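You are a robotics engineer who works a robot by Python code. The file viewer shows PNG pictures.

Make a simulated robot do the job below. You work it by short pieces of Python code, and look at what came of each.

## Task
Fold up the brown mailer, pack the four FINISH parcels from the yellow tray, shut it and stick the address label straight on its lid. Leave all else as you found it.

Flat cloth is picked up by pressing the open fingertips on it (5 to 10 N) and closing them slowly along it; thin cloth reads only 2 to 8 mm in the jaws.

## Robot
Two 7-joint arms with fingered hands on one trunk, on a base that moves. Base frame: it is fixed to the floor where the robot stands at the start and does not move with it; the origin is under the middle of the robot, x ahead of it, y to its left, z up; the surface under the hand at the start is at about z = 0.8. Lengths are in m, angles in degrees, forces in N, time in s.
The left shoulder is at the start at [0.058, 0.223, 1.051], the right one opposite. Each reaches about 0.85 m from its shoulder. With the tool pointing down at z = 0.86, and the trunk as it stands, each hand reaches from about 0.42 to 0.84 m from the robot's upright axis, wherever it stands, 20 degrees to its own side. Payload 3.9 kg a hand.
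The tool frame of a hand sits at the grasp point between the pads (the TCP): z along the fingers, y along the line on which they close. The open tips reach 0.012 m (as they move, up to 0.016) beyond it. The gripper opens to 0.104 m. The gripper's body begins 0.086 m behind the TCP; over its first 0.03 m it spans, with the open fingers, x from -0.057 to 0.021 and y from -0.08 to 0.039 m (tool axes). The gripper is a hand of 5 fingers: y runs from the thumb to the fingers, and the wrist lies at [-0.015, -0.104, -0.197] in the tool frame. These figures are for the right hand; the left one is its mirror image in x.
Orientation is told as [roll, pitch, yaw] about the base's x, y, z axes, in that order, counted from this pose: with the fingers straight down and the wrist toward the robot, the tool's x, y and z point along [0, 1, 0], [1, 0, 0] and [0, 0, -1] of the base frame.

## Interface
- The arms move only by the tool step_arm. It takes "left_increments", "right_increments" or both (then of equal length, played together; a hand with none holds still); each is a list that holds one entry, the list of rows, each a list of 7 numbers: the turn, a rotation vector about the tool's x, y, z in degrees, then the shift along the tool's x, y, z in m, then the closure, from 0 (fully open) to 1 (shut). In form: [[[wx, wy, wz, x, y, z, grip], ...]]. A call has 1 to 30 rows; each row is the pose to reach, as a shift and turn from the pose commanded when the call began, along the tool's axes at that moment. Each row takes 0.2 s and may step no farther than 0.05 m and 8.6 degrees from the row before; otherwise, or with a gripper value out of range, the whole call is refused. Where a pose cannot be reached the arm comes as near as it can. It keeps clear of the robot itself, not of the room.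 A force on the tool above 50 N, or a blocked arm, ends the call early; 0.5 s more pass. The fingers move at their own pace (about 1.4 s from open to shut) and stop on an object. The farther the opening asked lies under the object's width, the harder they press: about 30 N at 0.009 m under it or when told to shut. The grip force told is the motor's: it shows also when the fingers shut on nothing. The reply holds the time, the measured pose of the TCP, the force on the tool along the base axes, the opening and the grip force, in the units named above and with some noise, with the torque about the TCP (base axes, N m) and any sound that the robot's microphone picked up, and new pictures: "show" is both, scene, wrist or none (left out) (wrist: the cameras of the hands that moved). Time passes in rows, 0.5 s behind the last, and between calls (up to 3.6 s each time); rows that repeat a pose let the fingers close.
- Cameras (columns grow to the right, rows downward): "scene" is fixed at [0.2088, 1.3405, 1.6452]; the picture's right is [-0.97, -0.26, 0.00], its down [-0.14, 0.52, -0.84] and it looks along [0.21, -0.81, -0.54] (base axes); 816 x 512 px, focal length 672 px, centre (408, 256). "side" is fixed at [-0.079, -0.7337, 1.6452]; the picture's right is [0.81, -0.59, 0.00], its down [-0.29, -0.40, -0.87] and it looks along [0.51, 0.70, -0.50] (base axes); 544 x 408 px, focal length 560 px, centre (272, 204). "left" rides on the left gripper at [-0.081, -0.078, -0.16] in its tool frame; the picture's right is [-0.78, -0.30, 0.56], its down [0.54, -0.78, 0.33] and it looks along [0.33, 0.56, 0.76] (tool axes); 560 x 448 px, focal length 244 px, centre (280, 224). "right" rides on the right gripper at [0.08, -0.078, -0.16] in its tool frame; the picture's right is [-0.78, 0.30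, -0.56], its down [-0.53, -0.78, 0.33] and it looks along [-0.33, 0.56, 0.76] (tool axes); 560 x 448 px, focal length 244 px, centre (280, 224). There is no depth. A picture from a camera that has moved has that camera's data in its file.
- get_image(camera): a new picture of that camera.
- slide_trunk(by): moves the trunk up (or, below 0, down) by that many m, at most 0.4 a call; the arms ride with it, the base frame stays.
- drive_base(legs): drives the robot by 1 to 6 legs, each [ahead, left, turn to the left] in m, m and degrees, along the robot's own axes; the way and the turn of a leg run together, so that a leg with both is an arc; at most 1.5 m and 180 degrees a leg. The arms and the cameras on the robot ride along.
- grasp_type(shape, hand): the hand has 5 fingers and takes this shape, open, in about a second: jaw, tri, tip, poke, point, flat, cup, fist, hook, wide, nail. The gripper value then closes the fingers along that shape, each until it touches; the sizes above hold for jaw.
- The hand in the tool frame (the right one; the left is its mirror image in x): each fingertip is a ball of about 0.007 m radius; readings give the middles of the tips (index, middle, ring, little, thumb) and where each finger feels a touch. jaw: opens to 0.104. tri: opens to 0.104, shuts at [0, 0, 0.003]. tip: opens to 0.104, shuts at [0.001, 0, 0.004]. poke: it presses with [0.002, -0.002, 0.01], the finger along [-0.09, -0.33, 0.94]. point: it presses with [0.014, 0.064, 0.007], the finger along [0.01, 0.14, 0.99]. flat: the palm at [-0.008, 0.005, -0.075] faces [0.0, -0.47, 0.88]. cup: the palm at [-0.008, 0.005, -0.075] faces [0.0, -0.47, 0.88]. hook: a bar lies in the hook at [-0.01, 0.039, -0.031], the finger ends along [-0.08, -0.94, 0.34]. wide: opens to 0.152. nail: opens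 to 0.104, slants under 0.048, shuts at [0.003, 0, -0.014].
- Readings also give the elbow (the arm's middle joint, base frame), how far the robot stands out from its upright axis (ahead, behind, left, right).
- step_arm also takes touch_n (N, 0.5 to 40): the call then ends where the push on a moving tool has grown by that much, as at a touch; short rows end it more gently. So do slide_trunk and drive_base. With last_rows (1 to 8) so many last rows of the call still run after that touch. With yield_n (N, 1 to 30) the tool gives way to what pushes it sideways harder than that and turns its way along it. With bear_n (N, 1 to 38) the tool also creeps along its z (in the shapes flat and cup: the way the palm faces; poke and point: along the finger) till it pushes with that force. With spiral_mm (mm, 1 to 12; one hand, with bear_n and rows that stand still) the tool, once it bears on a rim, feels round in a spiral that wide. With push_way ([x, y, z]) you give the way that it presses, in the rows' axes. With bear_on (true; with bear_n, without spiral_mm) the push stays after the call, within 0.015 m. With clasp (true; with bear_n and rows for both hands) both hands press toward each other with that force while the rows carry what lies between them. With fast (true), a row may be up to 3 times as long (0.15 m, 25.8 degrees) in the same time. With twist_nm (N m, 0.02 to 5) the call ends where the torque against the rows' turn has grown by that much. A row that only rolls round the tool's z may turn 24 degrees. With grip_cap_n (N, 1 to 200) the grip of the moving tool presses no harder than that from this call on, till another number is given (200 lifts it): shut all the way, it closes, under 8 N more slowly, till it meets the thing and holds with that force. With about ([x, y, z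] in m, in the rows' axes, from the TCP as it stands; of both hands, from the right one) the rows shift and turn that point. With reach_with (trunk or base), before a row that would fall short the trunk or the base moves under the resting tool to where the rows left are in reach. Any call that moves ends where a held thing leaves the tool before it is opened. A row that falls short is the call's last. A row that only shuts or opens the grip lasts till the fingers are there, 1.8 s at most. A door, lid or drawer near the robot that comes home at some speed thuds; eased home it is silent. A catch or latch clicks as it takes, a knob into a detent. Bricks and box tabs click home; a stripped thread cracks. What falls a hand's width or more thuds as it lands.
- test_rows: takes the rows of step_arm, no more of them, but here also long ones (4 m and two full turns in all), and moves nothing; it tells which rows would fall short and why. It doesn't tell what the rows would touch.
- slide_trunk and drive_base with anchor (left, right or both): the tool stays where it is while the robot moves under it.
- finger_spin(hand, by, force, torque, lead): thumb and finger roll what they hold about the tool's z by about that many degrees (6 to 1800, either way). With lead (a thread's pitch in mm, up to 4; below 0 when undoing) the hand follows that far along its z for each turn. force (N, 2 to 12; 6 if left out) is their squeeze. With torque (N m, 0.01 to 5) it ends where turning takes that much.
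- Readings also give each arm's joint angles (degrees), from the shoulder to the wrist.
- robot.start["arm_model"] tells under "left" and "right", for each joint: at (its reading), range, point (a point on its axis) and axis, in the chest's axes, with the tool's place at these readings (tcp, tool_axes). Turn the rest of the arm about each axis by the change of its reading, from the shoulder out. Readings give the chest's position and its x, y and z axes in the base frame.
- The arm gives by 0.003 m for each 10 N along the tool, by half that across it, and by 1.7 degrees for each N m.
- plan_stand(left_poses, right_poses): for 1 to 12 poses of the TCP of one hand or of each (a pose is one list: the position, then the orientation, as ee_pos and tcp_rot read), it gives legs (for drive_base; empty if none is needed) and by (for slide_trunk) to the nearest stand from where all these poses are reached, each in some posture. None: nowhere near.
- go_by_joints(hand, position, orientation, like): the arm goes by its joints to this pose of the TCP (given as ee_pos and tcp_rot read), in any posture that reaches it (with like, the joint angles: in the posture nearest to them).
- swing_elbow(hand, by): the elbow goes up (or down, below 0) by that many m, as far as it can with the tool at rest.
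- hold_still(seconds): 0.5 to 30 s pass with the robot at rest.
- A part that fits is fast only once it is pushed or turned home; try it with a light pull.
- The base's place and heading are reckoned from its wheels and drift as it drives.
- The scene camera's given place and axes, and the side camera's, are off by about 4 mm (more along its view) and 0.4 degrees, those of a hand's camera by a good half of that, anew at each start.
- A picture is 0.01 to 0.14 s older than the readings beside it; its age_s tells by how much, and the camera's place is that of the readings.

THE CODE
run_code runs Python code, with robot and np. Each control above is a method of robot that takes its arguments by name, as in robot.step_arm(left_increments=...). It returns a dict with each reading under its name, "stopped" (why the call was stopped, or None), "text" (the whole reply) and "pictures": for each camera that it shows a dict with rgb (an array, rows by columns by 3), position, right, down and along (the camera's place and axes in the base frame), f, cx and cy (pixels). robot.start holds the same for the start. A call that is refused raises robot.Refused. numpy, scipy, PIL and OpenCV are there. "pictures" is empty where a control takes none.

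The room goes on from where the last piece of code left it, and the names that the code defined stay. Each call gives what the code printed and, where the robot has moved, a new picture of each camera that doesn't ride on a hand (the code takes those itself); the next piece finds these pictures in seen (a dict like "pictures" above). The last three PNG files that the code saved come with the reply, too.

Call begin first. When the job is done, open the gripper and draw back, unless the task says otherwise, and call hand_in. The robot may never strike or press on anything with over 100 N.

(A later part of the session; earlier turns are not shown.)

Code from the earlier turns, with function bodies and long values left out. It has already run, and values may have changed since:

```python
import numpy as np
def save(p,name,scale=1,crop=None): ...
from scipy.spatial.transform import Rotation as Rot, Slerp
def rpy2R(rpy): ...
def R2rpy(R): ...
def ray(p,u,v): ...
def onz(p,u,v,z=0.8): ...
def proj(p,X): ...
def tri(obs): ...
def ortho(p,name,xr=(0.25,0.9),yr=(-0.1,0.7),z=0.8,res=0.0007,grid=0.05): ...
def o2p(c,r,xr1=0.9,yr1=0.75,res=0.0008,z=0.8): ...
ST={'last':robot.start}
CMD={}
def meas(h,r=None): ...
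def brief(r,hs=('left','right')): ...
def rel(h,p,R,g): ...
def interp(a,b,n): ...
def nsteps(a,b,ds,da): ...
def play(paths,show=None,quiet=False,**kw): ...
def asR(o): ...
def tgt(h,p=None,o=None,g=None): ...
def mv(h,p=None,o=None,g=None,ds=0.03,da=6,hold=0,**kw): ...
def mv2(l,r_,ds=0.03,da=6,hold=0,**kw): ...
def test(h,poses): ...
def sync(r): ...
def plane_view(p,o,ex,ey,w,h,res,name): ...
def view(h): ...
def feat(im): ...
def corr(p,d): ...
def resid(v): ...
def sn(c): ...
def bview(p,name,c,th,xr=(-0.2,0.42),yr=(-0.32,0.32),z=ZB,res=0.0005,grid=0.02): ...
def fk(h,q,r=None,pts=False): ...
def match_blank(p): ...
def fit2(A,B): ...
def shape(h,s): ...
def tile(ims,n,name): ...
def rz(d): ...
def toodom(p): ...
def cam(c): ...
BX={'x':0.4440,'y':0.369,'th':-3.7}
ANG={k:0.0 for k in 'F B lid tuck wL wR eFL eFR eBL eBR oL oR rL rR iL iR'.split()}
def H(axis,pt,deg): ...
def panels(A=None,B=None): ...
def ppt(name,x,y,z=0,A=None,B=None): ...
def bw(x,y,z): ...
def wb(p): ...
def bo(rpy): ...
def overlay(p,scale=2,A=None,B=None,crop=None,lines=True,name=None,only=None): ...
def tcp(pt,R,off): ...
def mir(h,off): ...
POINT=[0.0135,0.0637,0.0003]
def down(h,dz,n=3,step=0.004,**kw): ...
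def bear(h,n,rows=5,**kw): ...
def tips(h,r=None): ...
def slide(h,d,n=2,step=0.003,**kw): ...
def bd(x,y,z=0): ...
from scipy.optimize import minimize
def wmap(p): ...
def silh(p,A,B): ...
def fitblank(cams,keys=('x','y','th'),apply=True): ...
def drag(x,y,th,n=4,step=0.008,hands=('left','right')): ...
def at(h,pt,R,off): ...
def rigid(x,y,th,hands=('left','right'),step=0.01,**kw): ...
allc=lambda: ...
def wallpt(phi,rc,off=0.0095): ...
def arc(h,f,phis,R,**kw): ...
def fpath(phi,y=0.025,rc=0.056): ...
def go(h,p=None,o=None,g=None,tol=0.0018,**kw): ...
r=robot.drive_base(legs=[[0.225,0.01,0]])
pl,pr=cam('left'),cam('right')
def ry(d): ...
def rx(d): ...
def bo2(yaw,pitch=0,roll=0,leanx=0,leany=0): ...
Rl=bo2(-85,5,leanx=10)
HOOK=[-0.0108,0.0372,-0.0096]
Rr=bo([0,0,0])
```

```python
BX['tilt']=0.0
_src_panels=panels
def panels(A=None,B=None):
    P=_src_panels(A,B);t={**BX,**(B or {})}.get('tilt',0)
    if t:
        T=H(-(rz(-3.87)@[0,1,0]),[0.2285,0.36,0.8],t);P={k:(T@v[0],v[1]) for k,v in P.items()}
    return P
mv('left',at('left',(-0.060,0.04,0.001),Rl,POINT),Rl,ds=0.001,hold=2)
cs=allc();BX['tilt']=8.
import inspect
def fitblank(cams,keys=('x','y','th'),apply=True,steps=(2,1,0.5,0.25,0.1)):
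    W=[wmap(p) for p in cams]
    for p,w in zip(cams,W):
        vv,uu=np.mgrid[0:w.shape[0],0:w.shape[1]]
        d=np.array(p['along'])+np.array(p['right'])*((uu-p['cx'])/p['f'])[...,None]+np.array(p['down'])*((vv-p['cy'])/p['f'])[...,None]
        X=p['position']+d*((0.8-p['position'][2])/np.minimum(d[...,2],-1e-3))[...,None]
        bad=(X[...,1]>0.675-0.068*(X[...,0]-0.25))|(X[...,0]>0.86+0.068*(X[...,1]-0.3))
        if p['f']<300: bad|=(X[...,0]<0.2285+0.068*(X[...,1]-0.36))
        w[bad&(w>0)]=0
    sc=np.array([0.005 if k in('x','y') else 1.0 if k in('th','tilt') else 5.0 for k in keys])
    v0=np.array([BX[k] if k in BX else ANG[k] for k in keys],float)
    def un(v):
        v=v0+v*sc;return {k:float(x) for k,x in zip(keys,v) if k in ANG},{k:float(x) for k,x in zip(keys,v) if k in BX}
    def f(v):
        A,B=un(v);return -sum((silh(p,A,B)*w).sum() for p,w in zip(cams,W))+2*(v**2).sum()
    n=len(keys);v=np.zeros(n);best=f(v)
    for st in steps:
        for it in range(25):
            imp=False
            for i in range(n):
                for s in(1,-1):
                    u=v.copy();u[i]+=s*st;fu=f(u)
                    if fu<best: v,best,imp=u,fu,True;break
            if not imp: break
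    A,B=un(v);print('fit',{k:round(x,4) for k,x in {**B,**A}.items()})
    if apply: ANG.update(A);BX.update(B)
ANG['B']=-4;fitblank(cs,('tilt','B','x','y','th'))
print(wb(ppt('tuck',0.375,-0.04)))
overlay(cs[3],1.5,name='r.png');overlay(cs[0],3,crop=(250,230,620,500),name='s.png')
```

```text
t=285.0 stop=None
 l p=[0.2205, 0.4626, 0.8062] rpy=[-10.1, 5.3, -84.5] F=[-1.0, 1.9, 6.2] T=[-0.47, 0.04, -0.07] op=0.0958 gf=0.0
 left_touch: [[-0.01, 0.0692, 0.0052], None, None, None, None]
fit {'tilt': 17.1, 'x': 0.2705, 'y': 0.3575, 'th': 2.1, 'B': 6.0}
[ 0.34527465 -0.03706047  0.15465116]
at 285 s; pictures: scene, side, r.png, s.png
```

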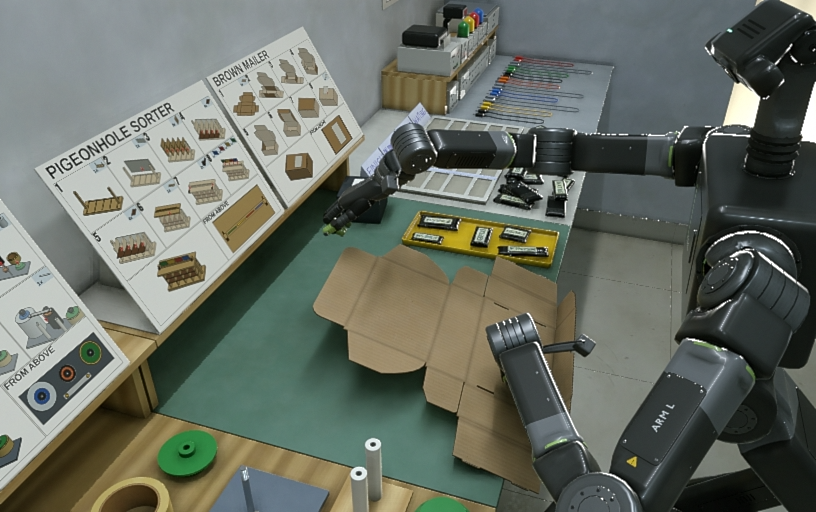

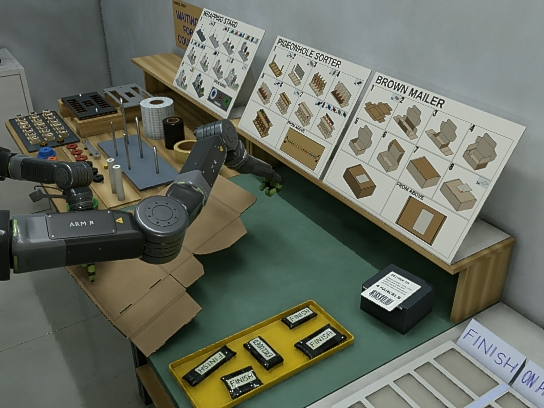

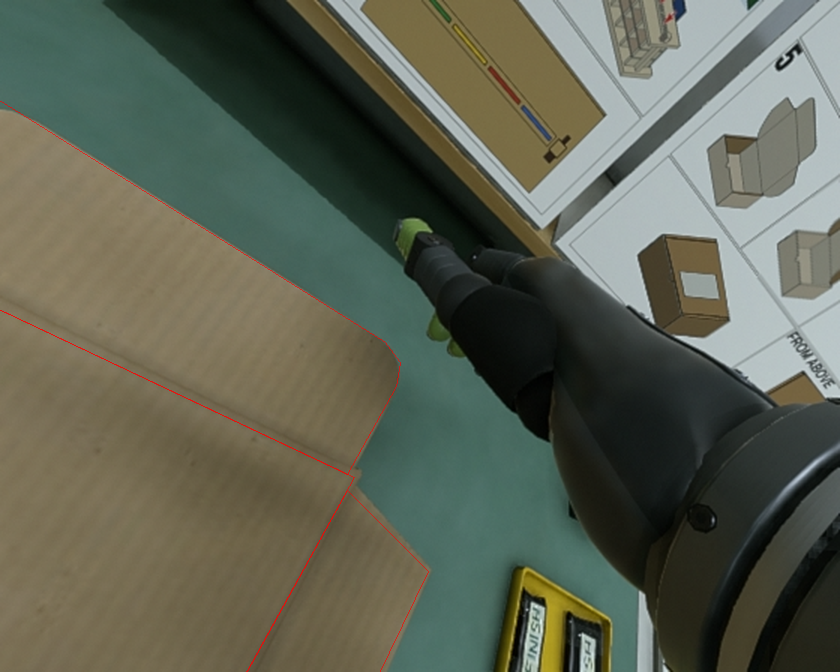

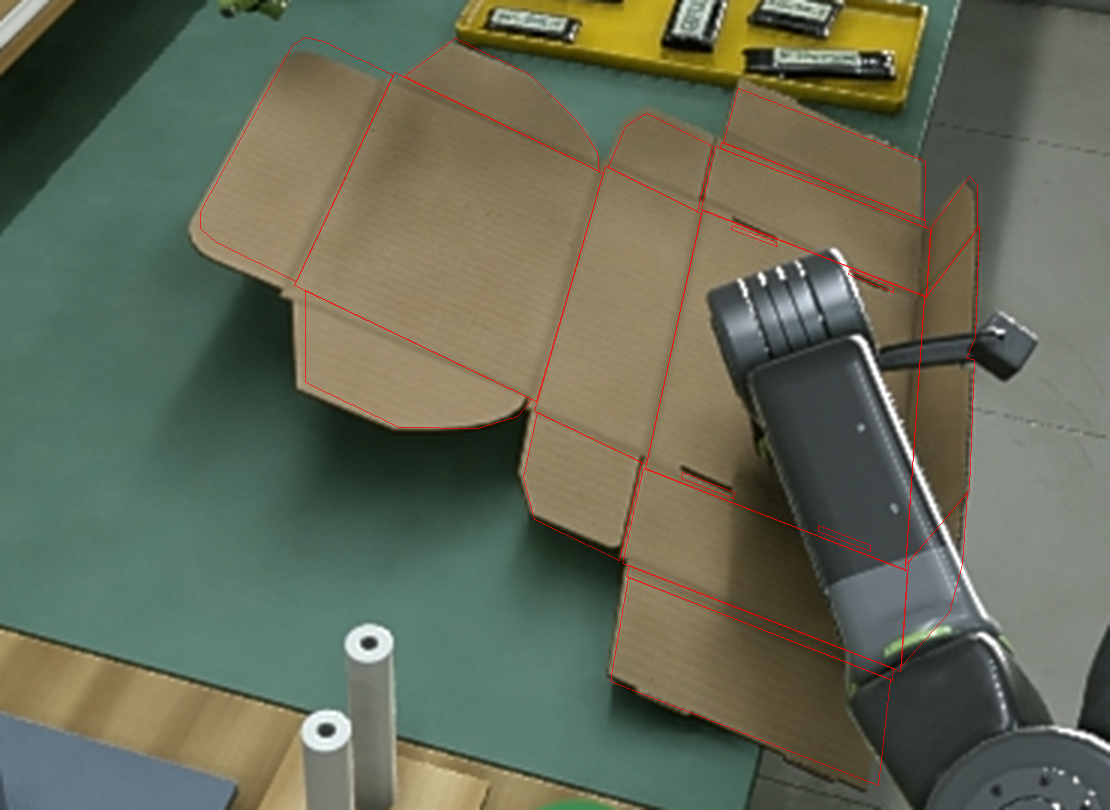

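```python
mv('right',CMD['right'][0]+bd(0.02,0,0.015),quiet=True)
mv('left',at('left',(-0.060,0.04,0.0023),Rl,POINT),Rl,ds=0.0005,hold=2)
cs=allc();BX.update(tilt=15.,x=0.272,y=0.36,th=1.8);ANG['B']=-2
def fitblank2(cams,keys,apply=True):
    """Powell polish for coupled parameters"""
    fitblank(cams,keys)
    W=[wmap(p) for p in cams]
    sc=np.array([0.005 if k in('x','y') else 1.0 if k in('th','tilt') else 5.0 for k in keys])
    for p,w in zip(cams,W):
        vv,uu=np.mgrid[0:w.shape[0],0:w.shape[1]]
        d=np.array(p['along'])+np.array(p['right'])*((uu-p['cx'])/p['f'])[...,None]+np.array(p['down'])*((vv-p['cy'])/p['f'])[...,None]
        X=p['position']+d*((0.8-p['position'][2])/np.minimum(d[...,2],-1e-3))[...,None]
        bad=(X[...,1]>0.675-0.068*(X[...,0]-0.25))|(X[...,0]>0.86+0.068*(X[...,1]-0.3))
        if p['f']<300: bad|=(X[...,0]<0.2285+0.068*(X[...,1]-0.36))
        w[bad&(w>0)]=0
        if p['f']>300: w*=4
    v0=np.array([BX[k] if k in BX else ANG[k] for k in keys],float)
    def un(v):
        v=v0+v*sc;return {k:float(x) for k,x in zip(keys,v) if k in ANG},{k:float(x) for k,x in zip(keys,v) if k in BX}
    def f(v):
        A,B=un(v);return -sum((silh(p,A,B)*w).sum() for p,w in zip(cams,W))+2*(v**2).sum()
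    n=len(keys);s=minimize(f,np.zeros(n),method='Nelder-Mead',options=dict(initial_simplex=np.vstack([np.zeros(n),np.eye(n)]),maxfev=60*n,xatol=0.03,fatol=1))
    A,B=un(s.x);print('fit2',{k:round(x,4) for k,x in {**B,**A}.items()})
    ANG.update(A);BX.update(B)
fitblank2(cs,('tilt','B','x','y','th'))
print(wb(ppt('tuck',0.375,-0.04)))
overlay(cs[3],1.5,name='r.png');overlay(cs[0],3,crop=(250,230,620,500),name='s.png')
```

```text
t=288.5 stop=None
 l p=[0.2177, 0.4601, 0.8074] rpy=[-10.1, 5.4, -84.5] F=[-0.1, 2.9, 5.6] T=[-0.39, 0.04, -0.09] op=0.0000 gf=0.1
 left_touch: [[-0.0099, 0.069, 0.0051], None, None, None, None]
fit {'tilt': 13.0, 'x': 0.2725, 'y': 0.358, 'th': 1.95, 'B': -2.0}
fit2 {'tilt': 13.1638, 'x': 0.2731, 'y': 0.3592, 'th': 1.884, 'B': -2.2498}
[ 0.36581138 -0.03909703  0.0871383 ]
at 289 s; pictures: scene, side, r.png, s.png
```

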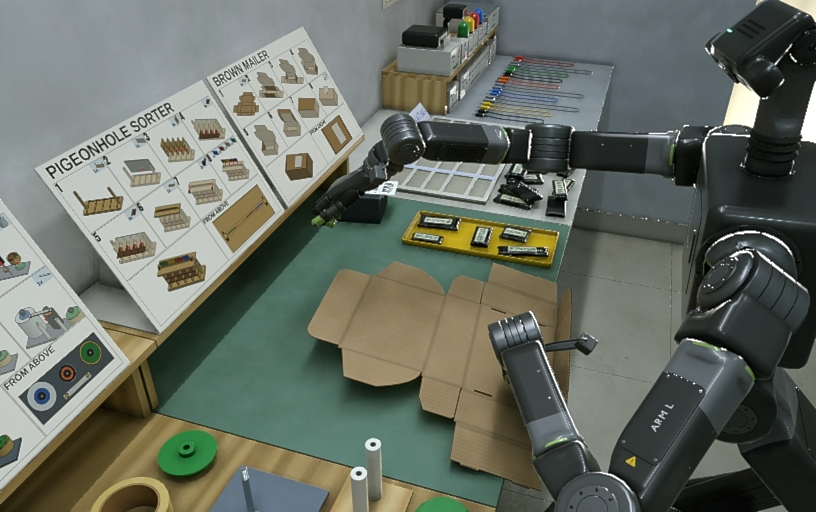

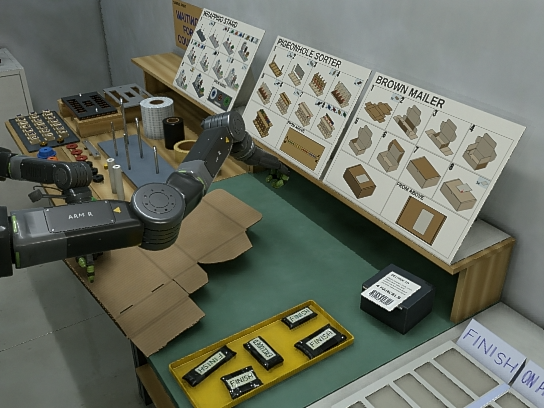

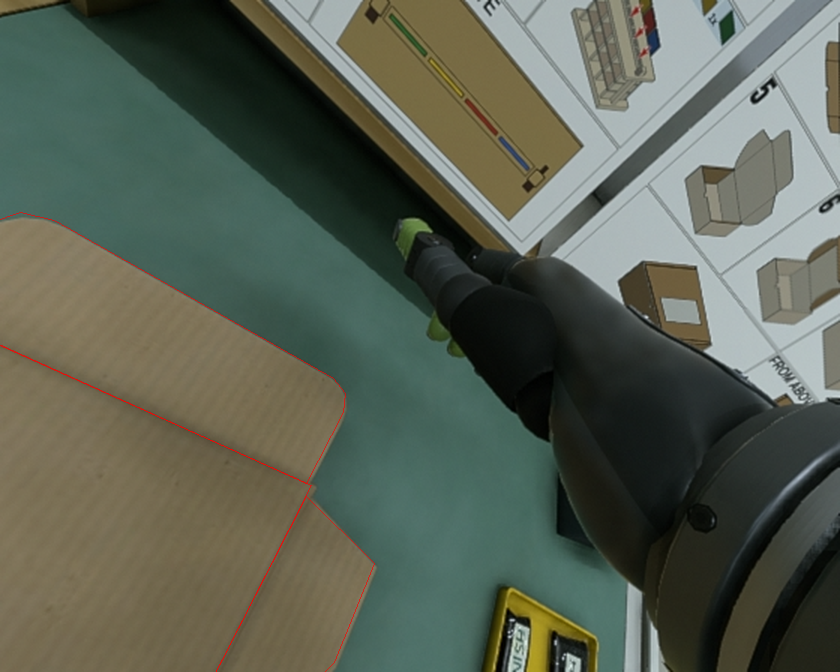

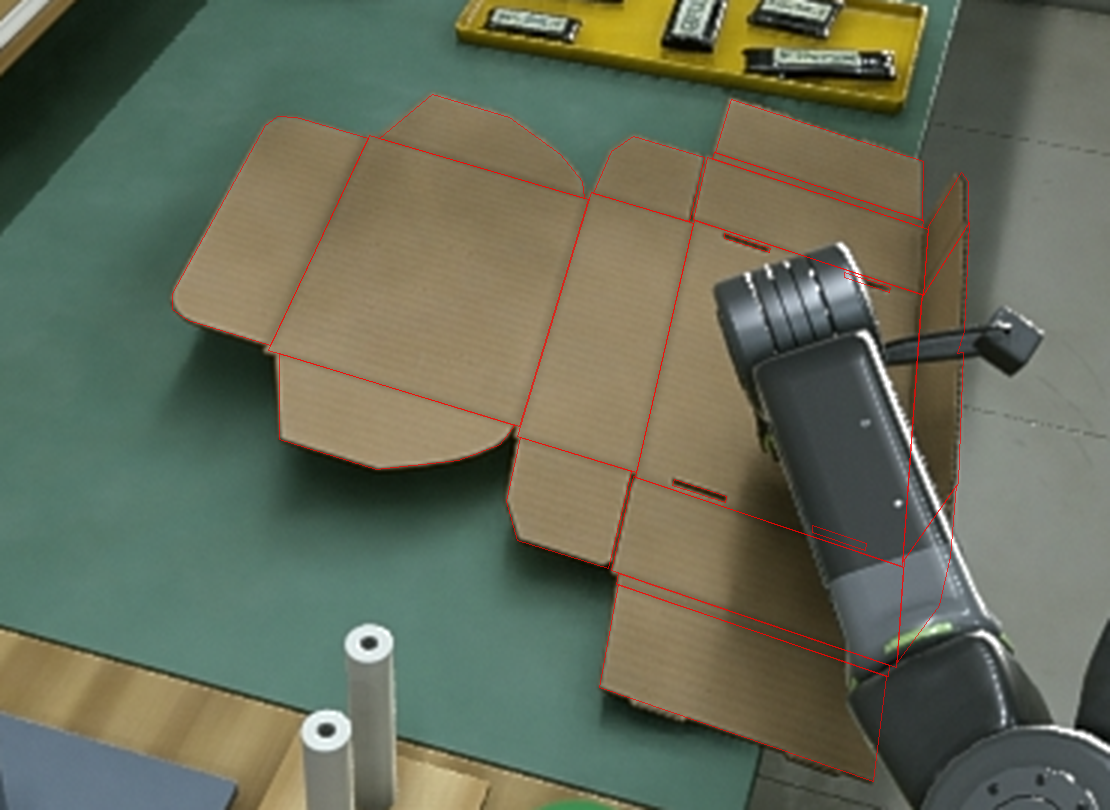

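```python
Rr=bo([0,0,0]);yh=-0.085
pts=[(0.392,yh,0.13),(0.392,yh,0.066),(0.351,yh,0.066),(0.349,yh,0.08)]
print(test('right',[(at('right',q,Rr,HOOK),Rr) for q in pts]))
go('right',at('right',pts[0],Rr,HOOK),Rr,quiet=True)
go('right',at('right',pts[1],Rr,HOOK),Rr,ds=0.015);print(tips('right').round(3))
a=overlay(cam('right'),1.3,lines=False)
mv('right',at('right',pts[2],Rr,HOOK),Rr,ds=0.008);print(tips('right').round(3))
tile([a,overlay(cam('right'),1.3,lines=False)],2,'r.png');overlay(cam('scene'),3,crop=(250,230,620,500),name='s.png',lines=False)
```

```text
every row is in reach
right fingertips at the last pose, as now bent (base frame): [[0.621, 0.303, 0.887], [0.626, 0.286, 0.88], [0.62, 0.267, 0.886], [0.612, 0.249, 0.9], [0.635, 0.346, 0.911]]
t=292.3 stop=None
 r p=[0.6297, 0.2966, 0.857] rpy=[-0.2, 0.0, 2.1] F=[0.3, -0.1, 1.0] T=[0.0, 0.02, -0.01] op=0.0399 gf=0.0
 left_touch: [[-0.0103, 0.0701, 0.0049], None, None, None, None]
[[ 0.388 -0.066  0.074]
 [ 0.392 -0.085  0.067]
 [ 0.385 -0.102  0.072]
 [ 0.377 -0.12   0.088]
 [ 0.402 -0.025  0.098]]
t=294.0 stop=None
 r p=[0.5894, 0.2944, 0.8564] rpy=[-0.2, 0.0, 2.1] F=[1.0, -1.0, -0.8] T=[-0.01, 0.0, -0.02] op=0.0399 gf=0.1
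 left_touch: [[-0.0111, 0.0671, 0.0062], None, None, None, None]
[[ 0.347 -0.067  0.074]
 [ 0.352 -0.086  0.066]
 [ 0.345 -0.103  0.072]
 [ 0.337 -0.121  0.087]
 [ 0.362 -0.026  0.098]]
at 294 s; pictures: scene, side, r.png, s.png
```

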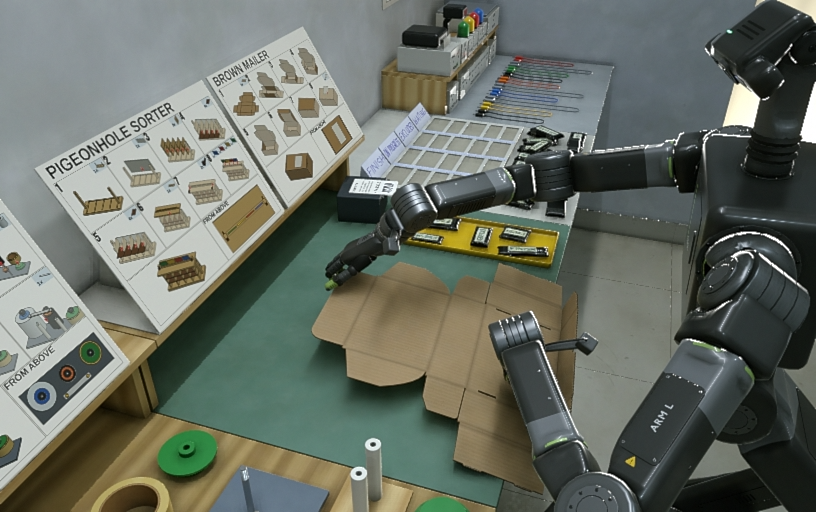

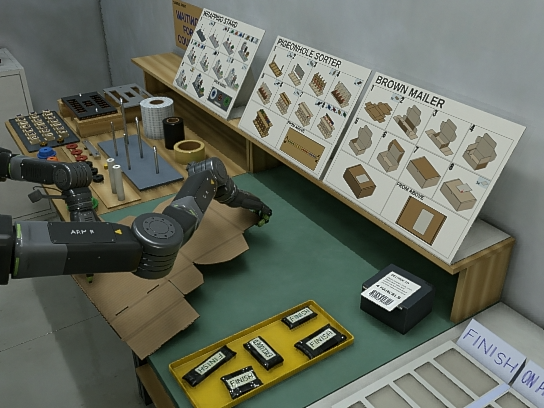

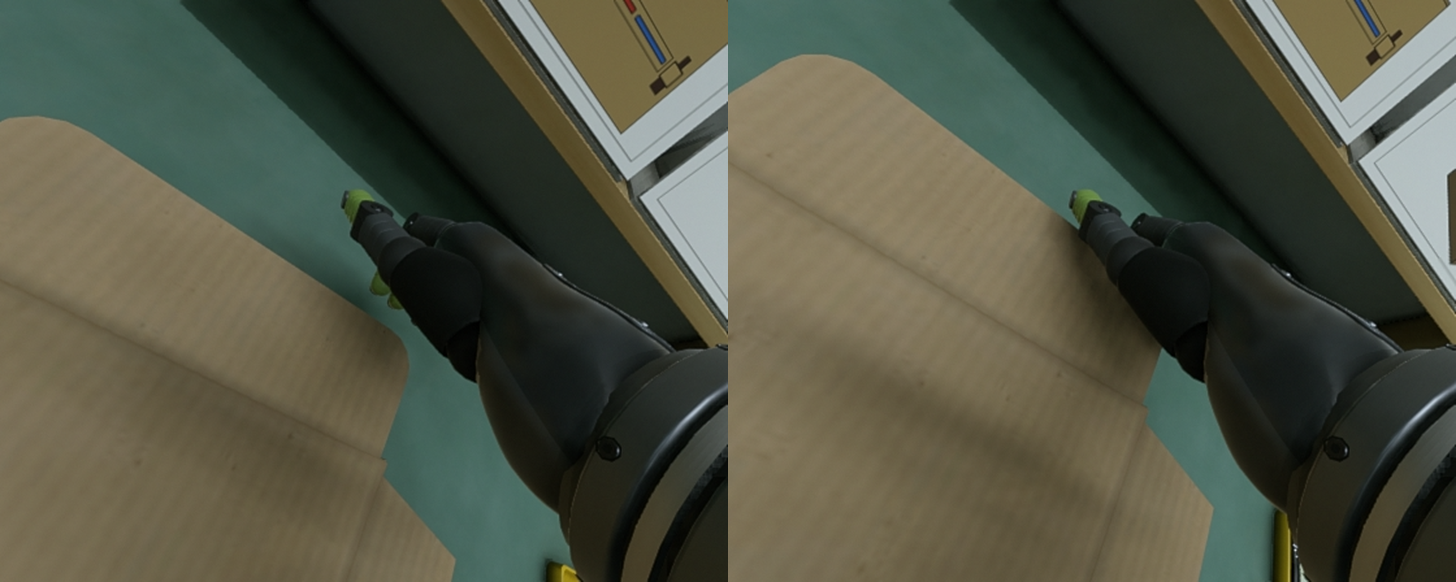

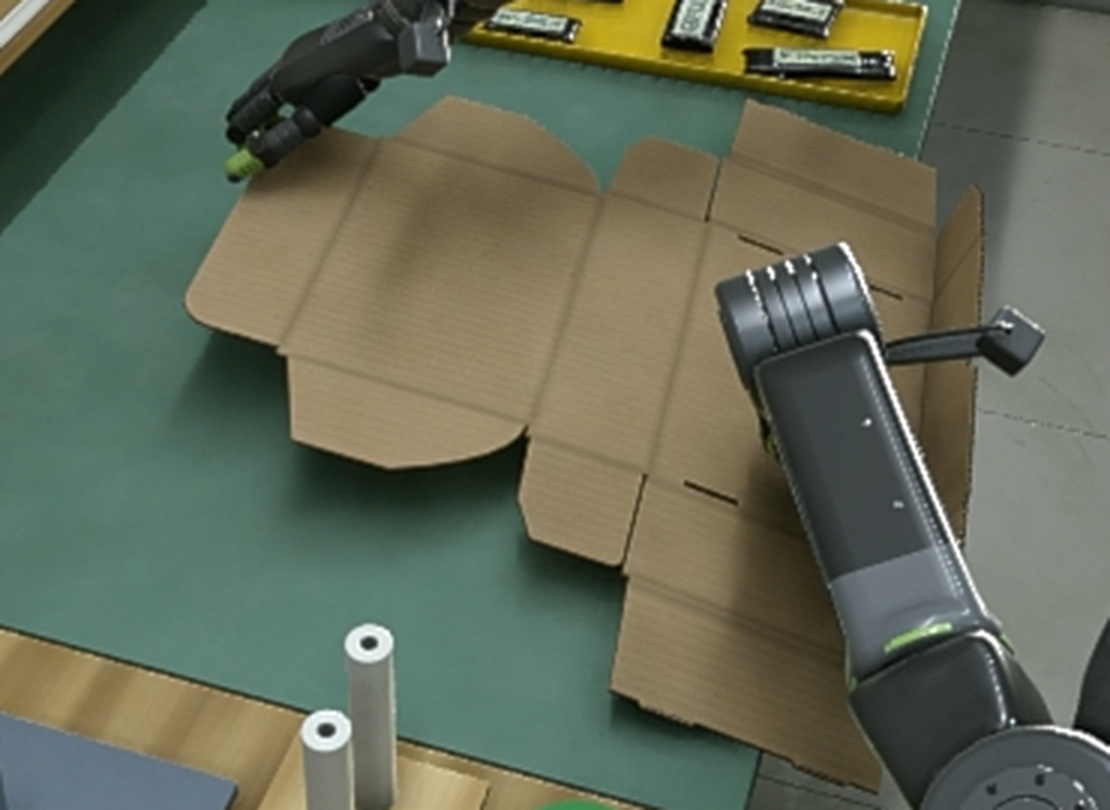

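```python
mv('left',CMD['left'][0]+[0,0,0.012],ds=0.002)
cs=allc();BX.update(x=0.264,tilt=11.)
fitblank2(cs,('tilt','B','x','y','th'))
print(wb(ppt('tuck',0.375,-0.07)),tips('right').round(3));brief(ST['last'])
overlay(cs[3],1.5,name='r.png');overlay(cs[0],3,crop=(250,230,620,500),name='s.png');overlay(cs[1],6,crop=(180,160,330,290),name='t.png',lines=False)
```

```text
t=296.1 stop=None
 l p=[0.2176, 0.4592, 0.8172] rpy=[-10.1, 6.1, -84.4] F=[0.9, -0.1, 0.5] T=[0.03, 0.01, -0.03] op=0.0961 gf=0.0
fit {'tilt': 12.85, 'x': 0.2652, 'y': 0.3617, 'th': 0.884, 'B': -2.2498}
fit2 {'tilt': 12.6971, 'x': 0.2658, 'y': 0.3618, 'th': 1.0592, 'B': -2.1981}
[ 0.36656448 -0.06929121  0.08295687] [[ 0.355 -0.064  0.073]
 [ 0.36  -0.083  0.066]
 [ 0.354 -0.1    0.072]
 [ 0.346 -0.118  0.087]
 [ 0.37  -0.023  0.097]]
t=296.1 stop=None
 l p=[0.2176, 0.4592, 0.8172] rpy=[-10.1, 6.1, -84.4] F=[0.9, -0.1, 0.5] T=[0.03, 0.01, -0.03] op=0.0961 gf=0.0
 r p=[0.5894, 0.2948, 0.8562] rpy=[-0.2, 0.0, 2.1] F=[0.2, 0.1, -0.3] T=[0.02, 0.01, 0.0] op=0.0399 gf=0.2
at 296 s; pictures: scene, side, r.png, s.png, t.png
```

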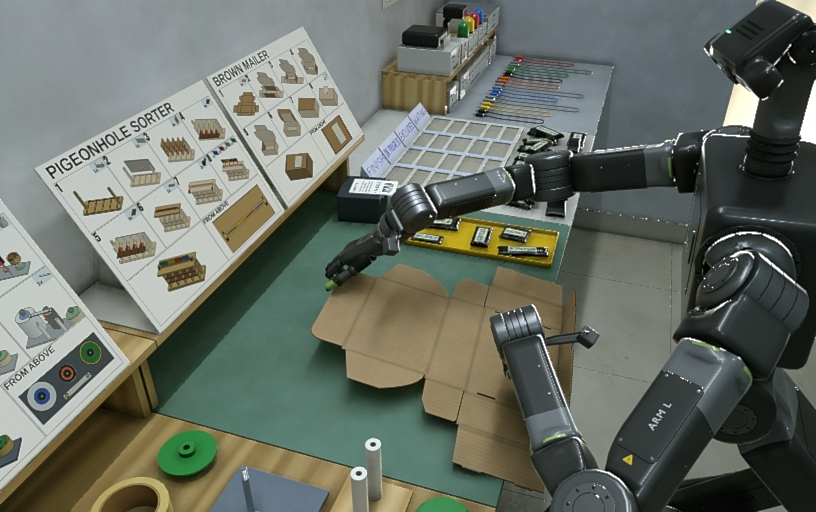

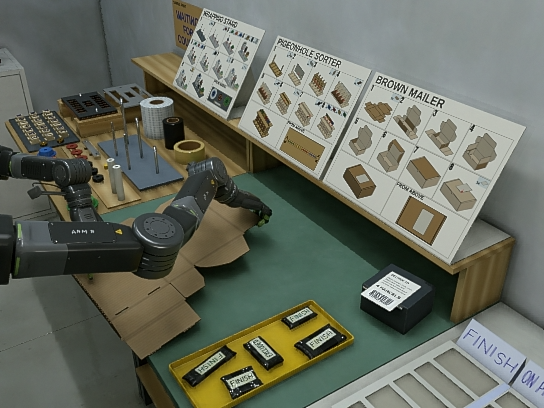

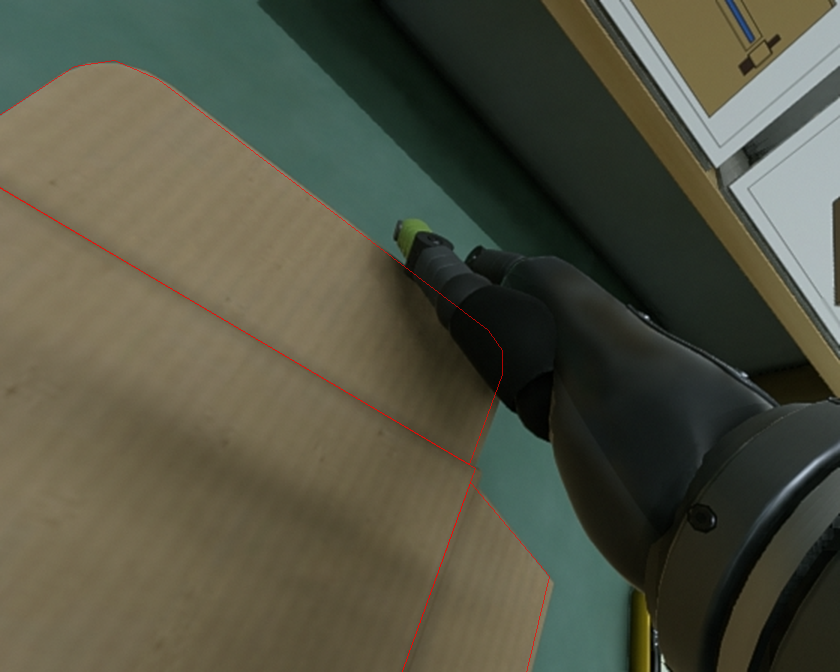

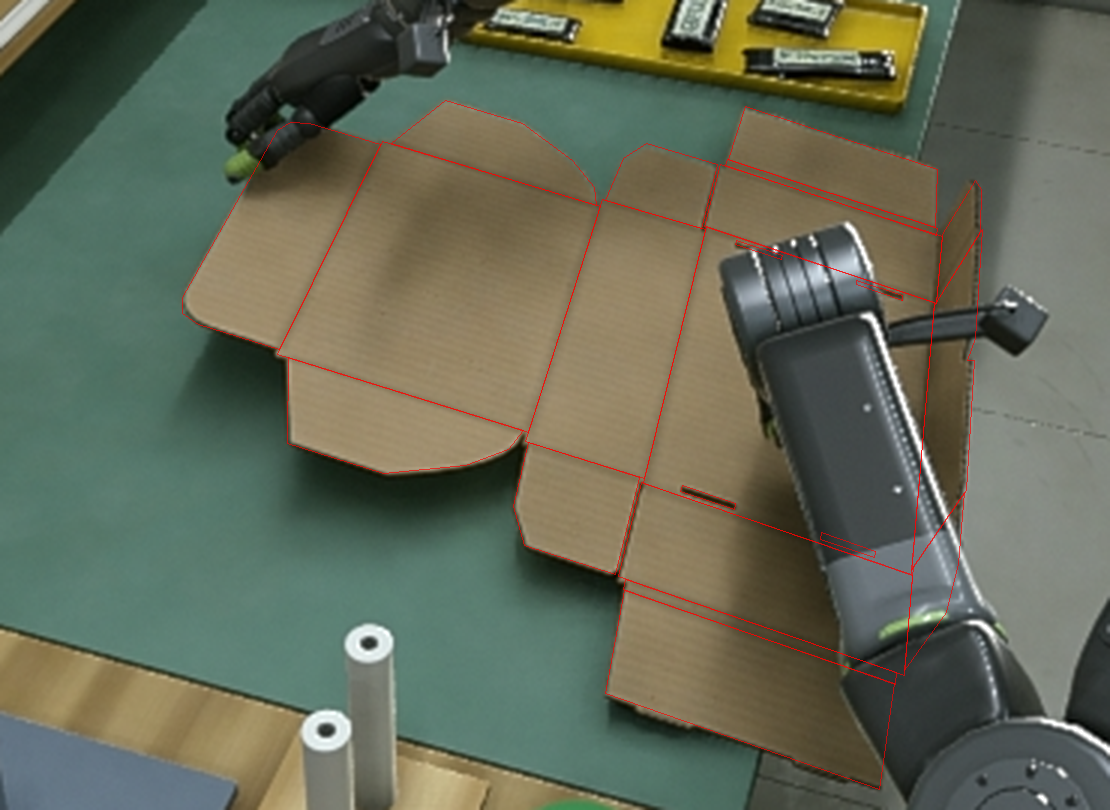

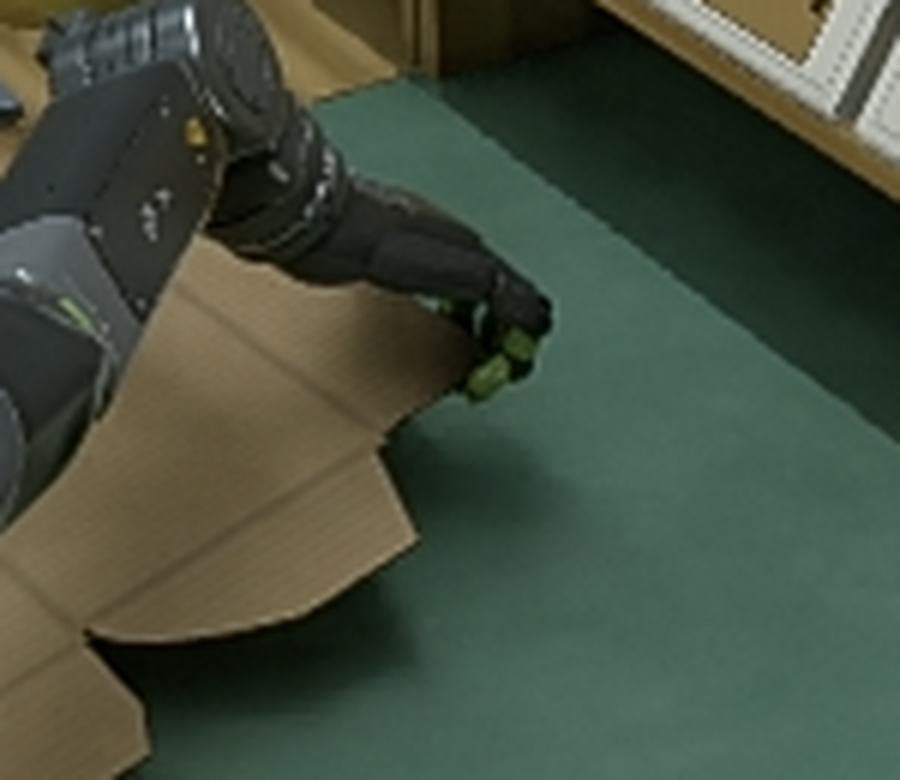

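```python
Rl=bo2(-45,12)
go('left',meas('left')[0]+[0.012,0,0.03],quiet=True)
go('left',at('left',(0.0,0.04,0.075),bo2(-75,10),POINT),bo2(-75,10),quiet=True)
go('left',at('left',(0.025,0.02,0.04),Rl,POINT),Rl,quiet=True)
mv('left',at('left',(0.025,0.02,0.014),Rl,POINT),Rl,ds=0.004)
down('left',0.012,3,step=0.002);bear('left',10)
print(tips('left').round(3))
cs=allc();BX.update(tilt=0.);ANG['B']=15
fitblank2(cs,('B','x','y','th'));print(wb(ppt('tuck',0.375,-0.07)),tips('right').round(3))
overlay(cs[3],1.5,name='r.png');overlay(cs[0],3,crop=(250,230,620,500),name='s.png')
```

```text
t=302.8 stop=None
 l p=[0.2564, 0.4354, 0.8294] rpy=[-0.2, 11.8, -44.1] F=[0.4, 0.3, 1.3] T=[-0.11, -0.1, -0.01] op=0.0961 gf=0.1
 left_touch: [[-0.0098, 0.0702, 0.0051], None, None, None, None]
 right_touch: [[0.009, 0.0411, -0.0259], None, None, None, None]
t=304.6 stop=stopped in row 6 (left hand): the force on the tool changed by as much as was asked; the commanded pose now lies on the row's line, as far along as the tool got
 l p=[0.2571, 0.4352, 0.8225] rpy=[-0.2, 11.2, -44.0] F=[0.1, 0.7, 3.5] T=[-0.13, -0.13, 0.07] op=0.0961 gf=0.1
 left_touch: [[-0.0107, 0.068, 0.0052], None, None, None, None]
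 right_touch: [[0.0088, 0.0361, -0.0233], None, None, None, None]
t=305.8 stop=None
 l p=[0.2573, 0.434, 0.8189] rpy=[-0.1, 11.0, -44.1] F=[0.2, 1.2, 7.2] T=[-0.4, -0.29, 0.0] op=0.0961 gf=0.1
 left_touch: [[-0.0119, 0.0676, 0.0045], None, None, None, None]
 right_touch: [[0.0091, 0.0353, -0.0232], None, None, None, None]
[[0.027 0.02  0.008]
 [0.003 0.077 0.076]
 [0.012 0.089 0.082]
 [0.021 0.096 0.086]
 [0.006 0.035 0.04 ]]
fit {'x': 0.2653, 'y': 0.3613, 'th': 1.0592, 'B': 15.0}
fit2 {'x': 0.265, 'y': 0.3634, 'th': 0.8002, 'B': 14.9047}
[ 0.36507476 -0.07        0.0783774 ] [[ 0.354 -0.065  0.072]
 [ 0.36  -0.083  0.066]
 [ 0.354 -0.1    0.071]
 [ 0.346 -0.119  0.087]
 [ 0.369 -0.023  0.097]]
at 306 s; pictures: scene, side, r.png, s.png
```

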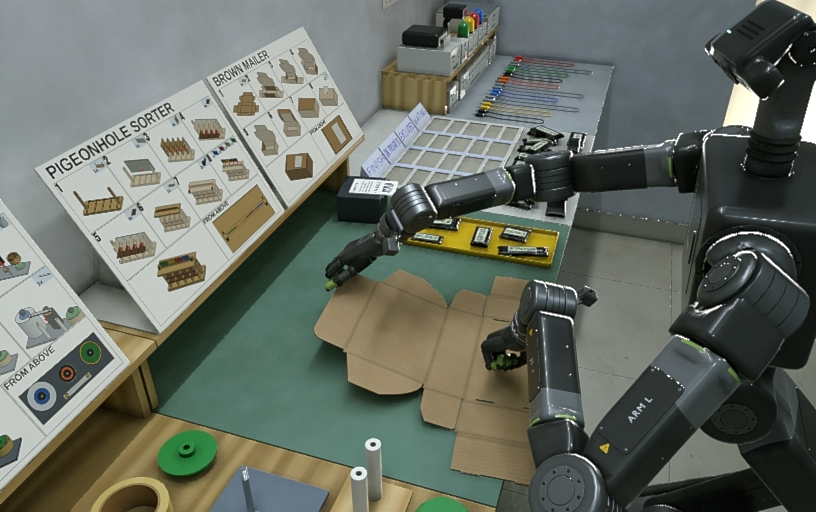

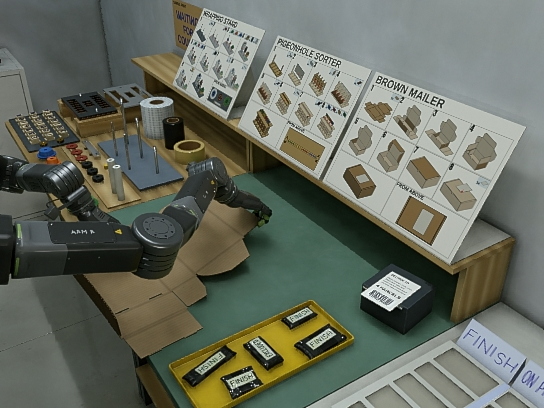

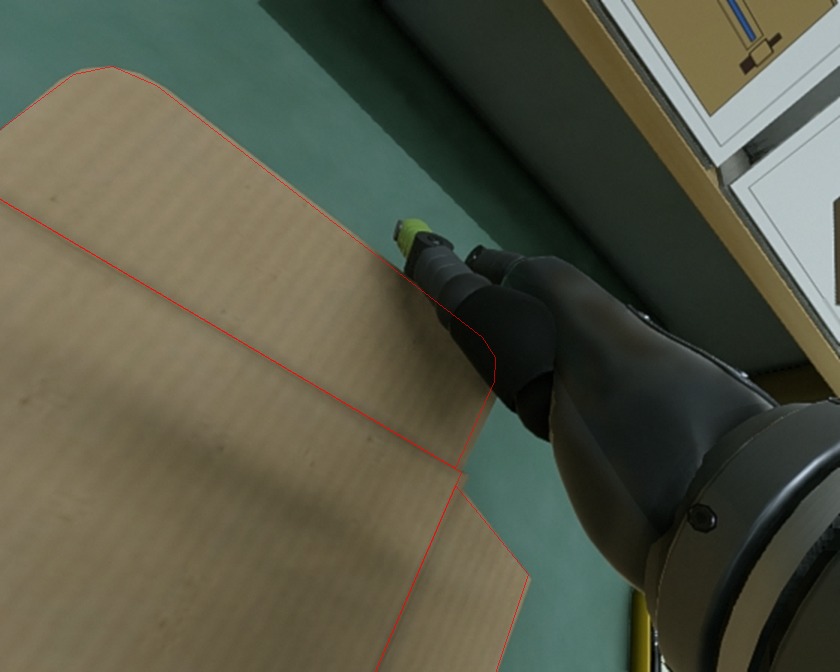

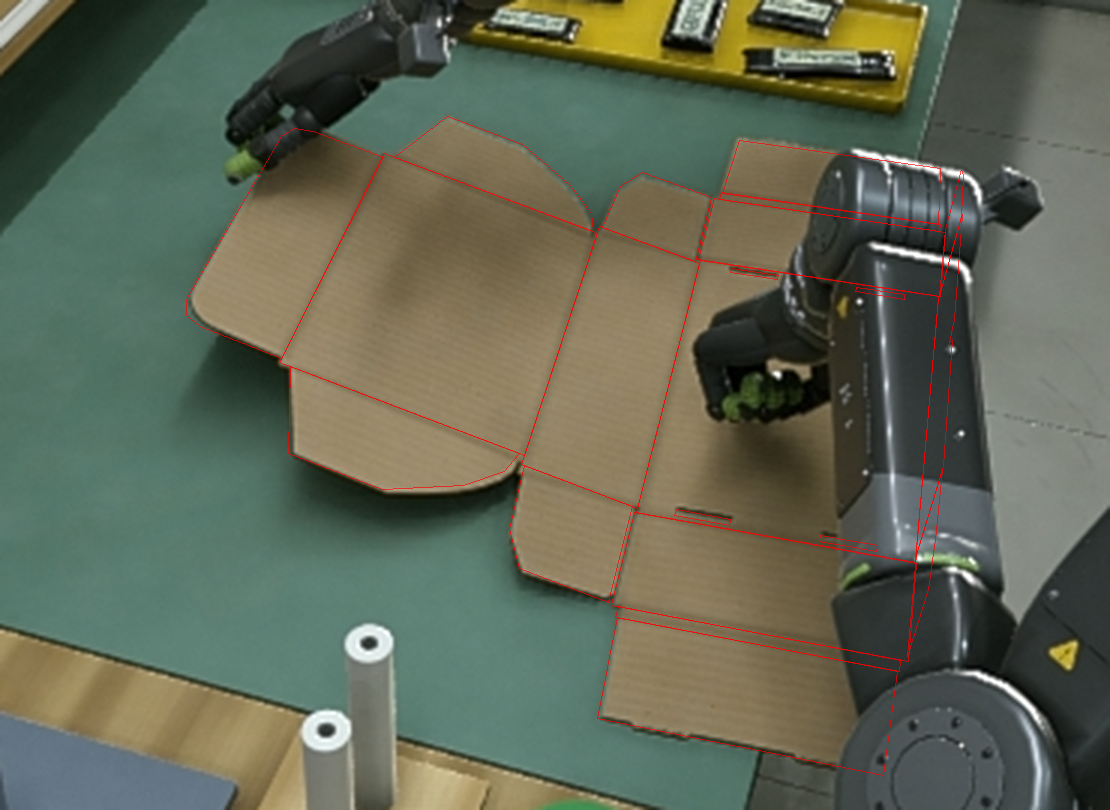

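```python
HIDX=[0.0079,0.0323,-0.0158];Rr=bo([0,0,0])
def lpath(a):
    r_=np.interp(a,[14,24,40,90],[0.283,0.275,0.273,0.271]);f=np.radians(a)
    return at('right',(0.08+r_*np.cos(f),-0.065,0.0015+r_*np.sin(f)),Rr,HIDX)
bear('left',11,quiet=True)
r=arc('right',lpath,[16,18,20,22,24,27,30,33,36,40,44,48,52,55,55],Rr)
cs=allc();ANG['B']=50;ANG['lid']=7
fitblank2(cs[:3],('B','lid','x','y','th'));print(wb(ppt('tuck',0.375,-0.07)),tips('right').round(3));brief(ST['last'])
overlay(cs[3],1.5,name='r.png');overlay(cs[0],3,crop=(250,150,620,500),name='s.png')
```

```text
t=310.8 stop=None
 r p=[0.4689, 0.2918, 1.0083] rpy=[-0.1, 0.1, 1.2] F=[1.1, 0.7, -0.3] T=[-0.01, 0.02, 0.02] op=0.0400 gf=0.1
 left_touch: [[-0.0114, 0.0692, 0.0057], None, None, None, None]
 right_touch: [None, None, [-0.0276, 0.0262, -0.0179], None, None]
fit {'x': 0.2655, 'y': 0.3621, 'th': 0.9002, 'B': 48.25, 'lid': 11.25}
fit2 {'x': 0.2649, 'y': 0.3622, 'th': 0.8278, 'B': 43.0902, 'lid': 18.4037}
[ 0.23900722 -0.07        0.24765169] [[ 0.235 -0.065  0.224]
 [ 0.241 -0.084  0.218]
 [ 0.235 -0.101  0.224]
 [ 0.226 -0.119  0.239]
 [ 0.251 -0.024  0.249]]
t=310.8 stop=None
 l p=[0.2574, 0.4337, 0.8185] rpy=[-0.3, 10.5, -44.2] F=[-2.0, 1.7, 10.4] T=[-0.54, -0.4, 0.02] op=0.0960 gf=0.1
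 r p=[0.4689, 0.2918, 1.0083] rpy=[-0.1, 0.1, 1.2] F=[1.1, 0.7, -0.3] T=[-0.01, 0.02, 0.02] op=0.0400 gf=0.1
 left_touch: [[-0.0114, 0.0692, 0.0057], None, None, None, None]
 right_touch: [None, None, [-0.0276, 0.0262, -0.0179], None, None]
at 311 s; pictures: scene, side, r.png, s.png
```

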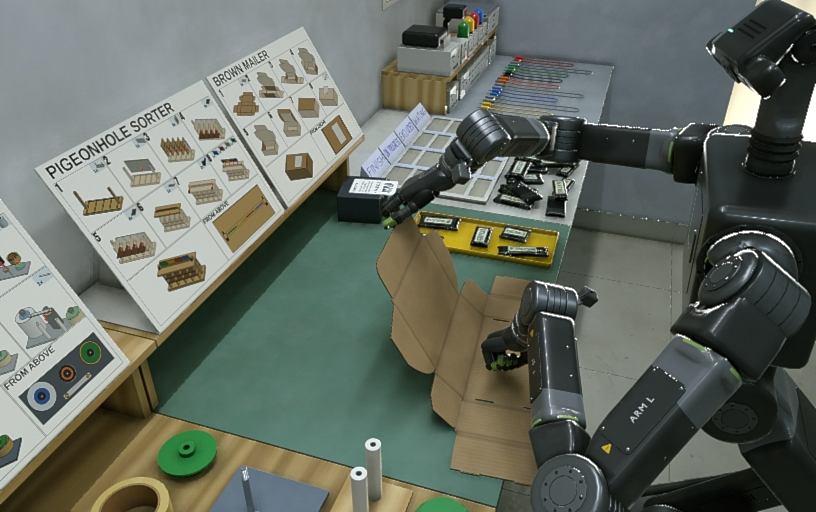

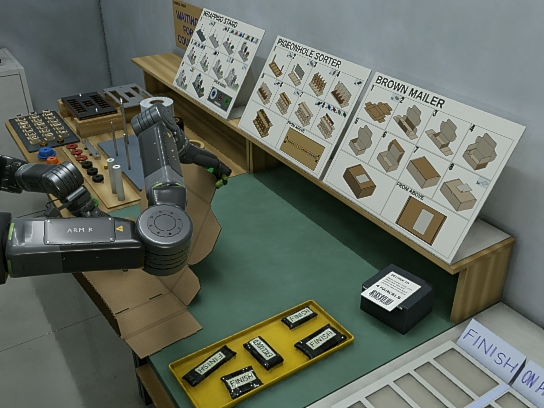

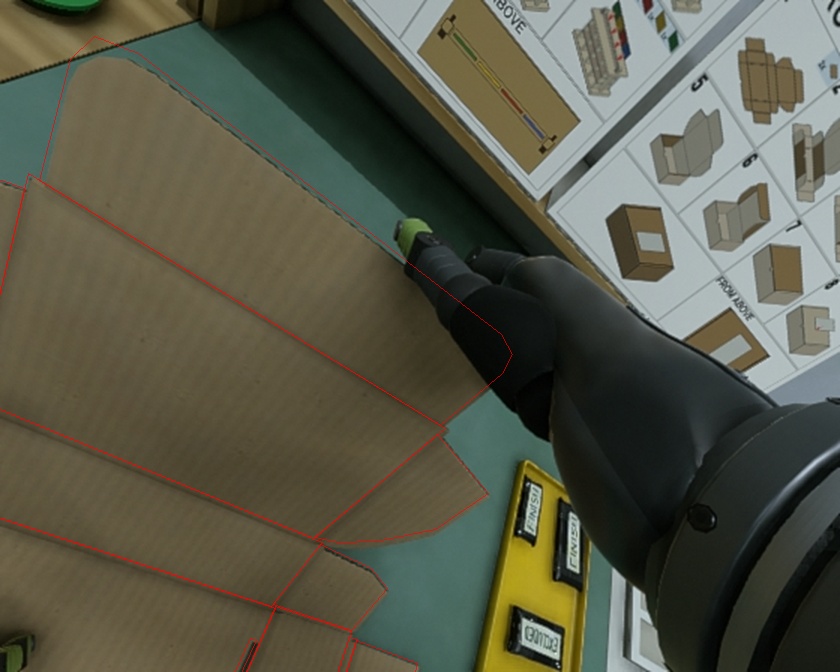

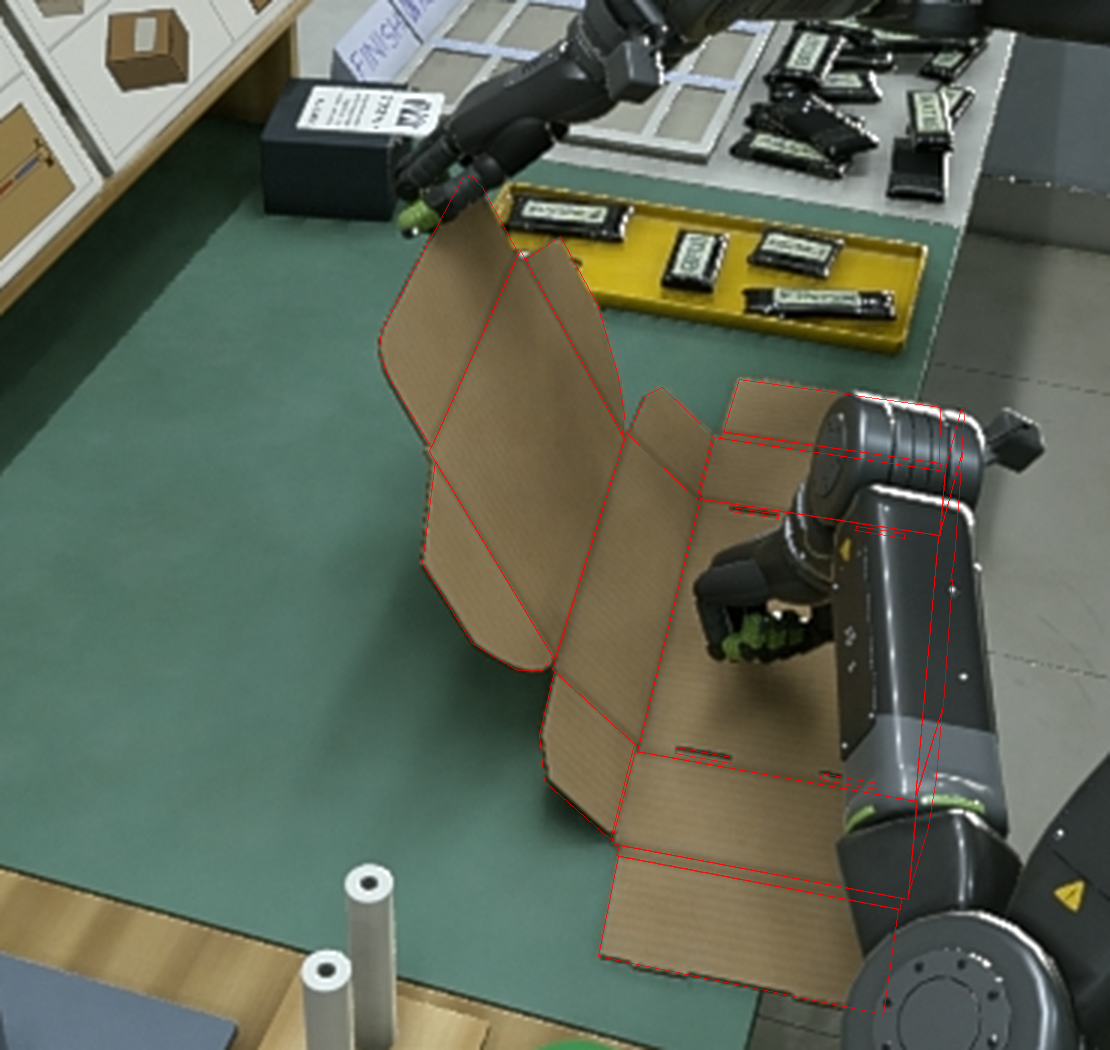

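```python
def lpath(a):
    r_=np.interp(a,[55,70,100],[0.272,0.269,0.267]);f=np.radians(a)
    return at('right',(0.08+r_*np.cos(f),-0.065,0.0015+r_*np.sin(f)),Rr,HIDX)
print(test('right',[(lpath(a),Rr) for a in (70,85,95,105,115)]))
r=arc('right',lpath,list(range(58,95,3))+[94],Rr)
cs=allc();ANG['B']=80;ANG['lid']=22
fitblank2(cs[:3],('B','lid','x','y','th'));print(wb(ppt('tuck',0.375,-0.07)),tips('right').round(3));brief(ST['last']);print(r['right_joint angles'])
overlay(cs[2],1.5,name='l.png');overlay(cs[0],3,crop=(300,100,650,500),name='s.png')
```

```text
right hand would fall short: row 5 (row 5: joint 4 at its end (1 is at the shoulder); short by 0.023 m and 0.0 degrees; no clear posture reaches the last pose from here; it does with the base -0.071 m ahead and 0.071 to the left; it does with the tool turned by [0.0, 15.0, 0.0] degrees about the base axes; with reach_with the robot looks for a place from which the rows are in reach)
right fingertips at the last pose, as now bent (base frame): [[0.233, 0.295, 1.043], [0.237, 0.277, 1.037], [0.232, 0.259, 1.043], [0.223, 0.241, 1.057], [0.247, 0.337, 1.068]]
t=314.7 stop=None
 r p=[0.2955, 0.2888, 1.0521] rpy=[-0.1, 0.1, 1.2] F=[0.3, -0.9, 0.2] T=[-0.01, -0.02, 0.01] op=0.0398 gf=0.0
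 left_touch: [[-0.0116, 0.0676, 0.0045], None, None, None, None]
 right_touch: [None, None, [-0.0277, 0.0252, -0.0148], None, None]
fit {'x': 0.2649, 'y': 0.3617, 'th': 0.7278, 'B': 81.75, 'lid': 19.0}
fit2 {'x': 0.2651, 'y': 0.3621, 'th': 0.8588, 'B': 82.8356, 'lid': 17.5909}
[ 0.04862253 -0.07        0.29325566] [[ 0.062 -0.065  0.268]
 [ 0.067 -0.084  0.262]
 [ 0.06  -0.102  0.269]
 [ 0.052 -0.119  0.283]
 [ 0.077 -0.024  0.293]]
t=314.7 stop=None
 l p=[0.2576, 0.4339, 0.8215] rpy=[-0.1, 10.3, -44.1] F=[-1.6, 2.3, 11.6] T=[-0.64, -0.42, 0.02] op=0.0000 gf=0.2
 r p=[0.2955, 0.2888, 1.0521] rpy=[-0.1, 0.1, 1.2] F=[0.3, -0.9, 0.2] T=[-0.01, -0.02, 0.01] op=0.0398 gf=0.0
 left_touch: [[-0.0116, 0.0676, 0.0045], None, None, None, None]
 right_touch: [None, None, [-0.0277, 0.0252, -0.0148], None, None]
[102.4, 28.4, -78.7, 130.4, 69.5, -99.9, 92.3]
at 315 s; pictures: scene, side, l.png, s.png
```

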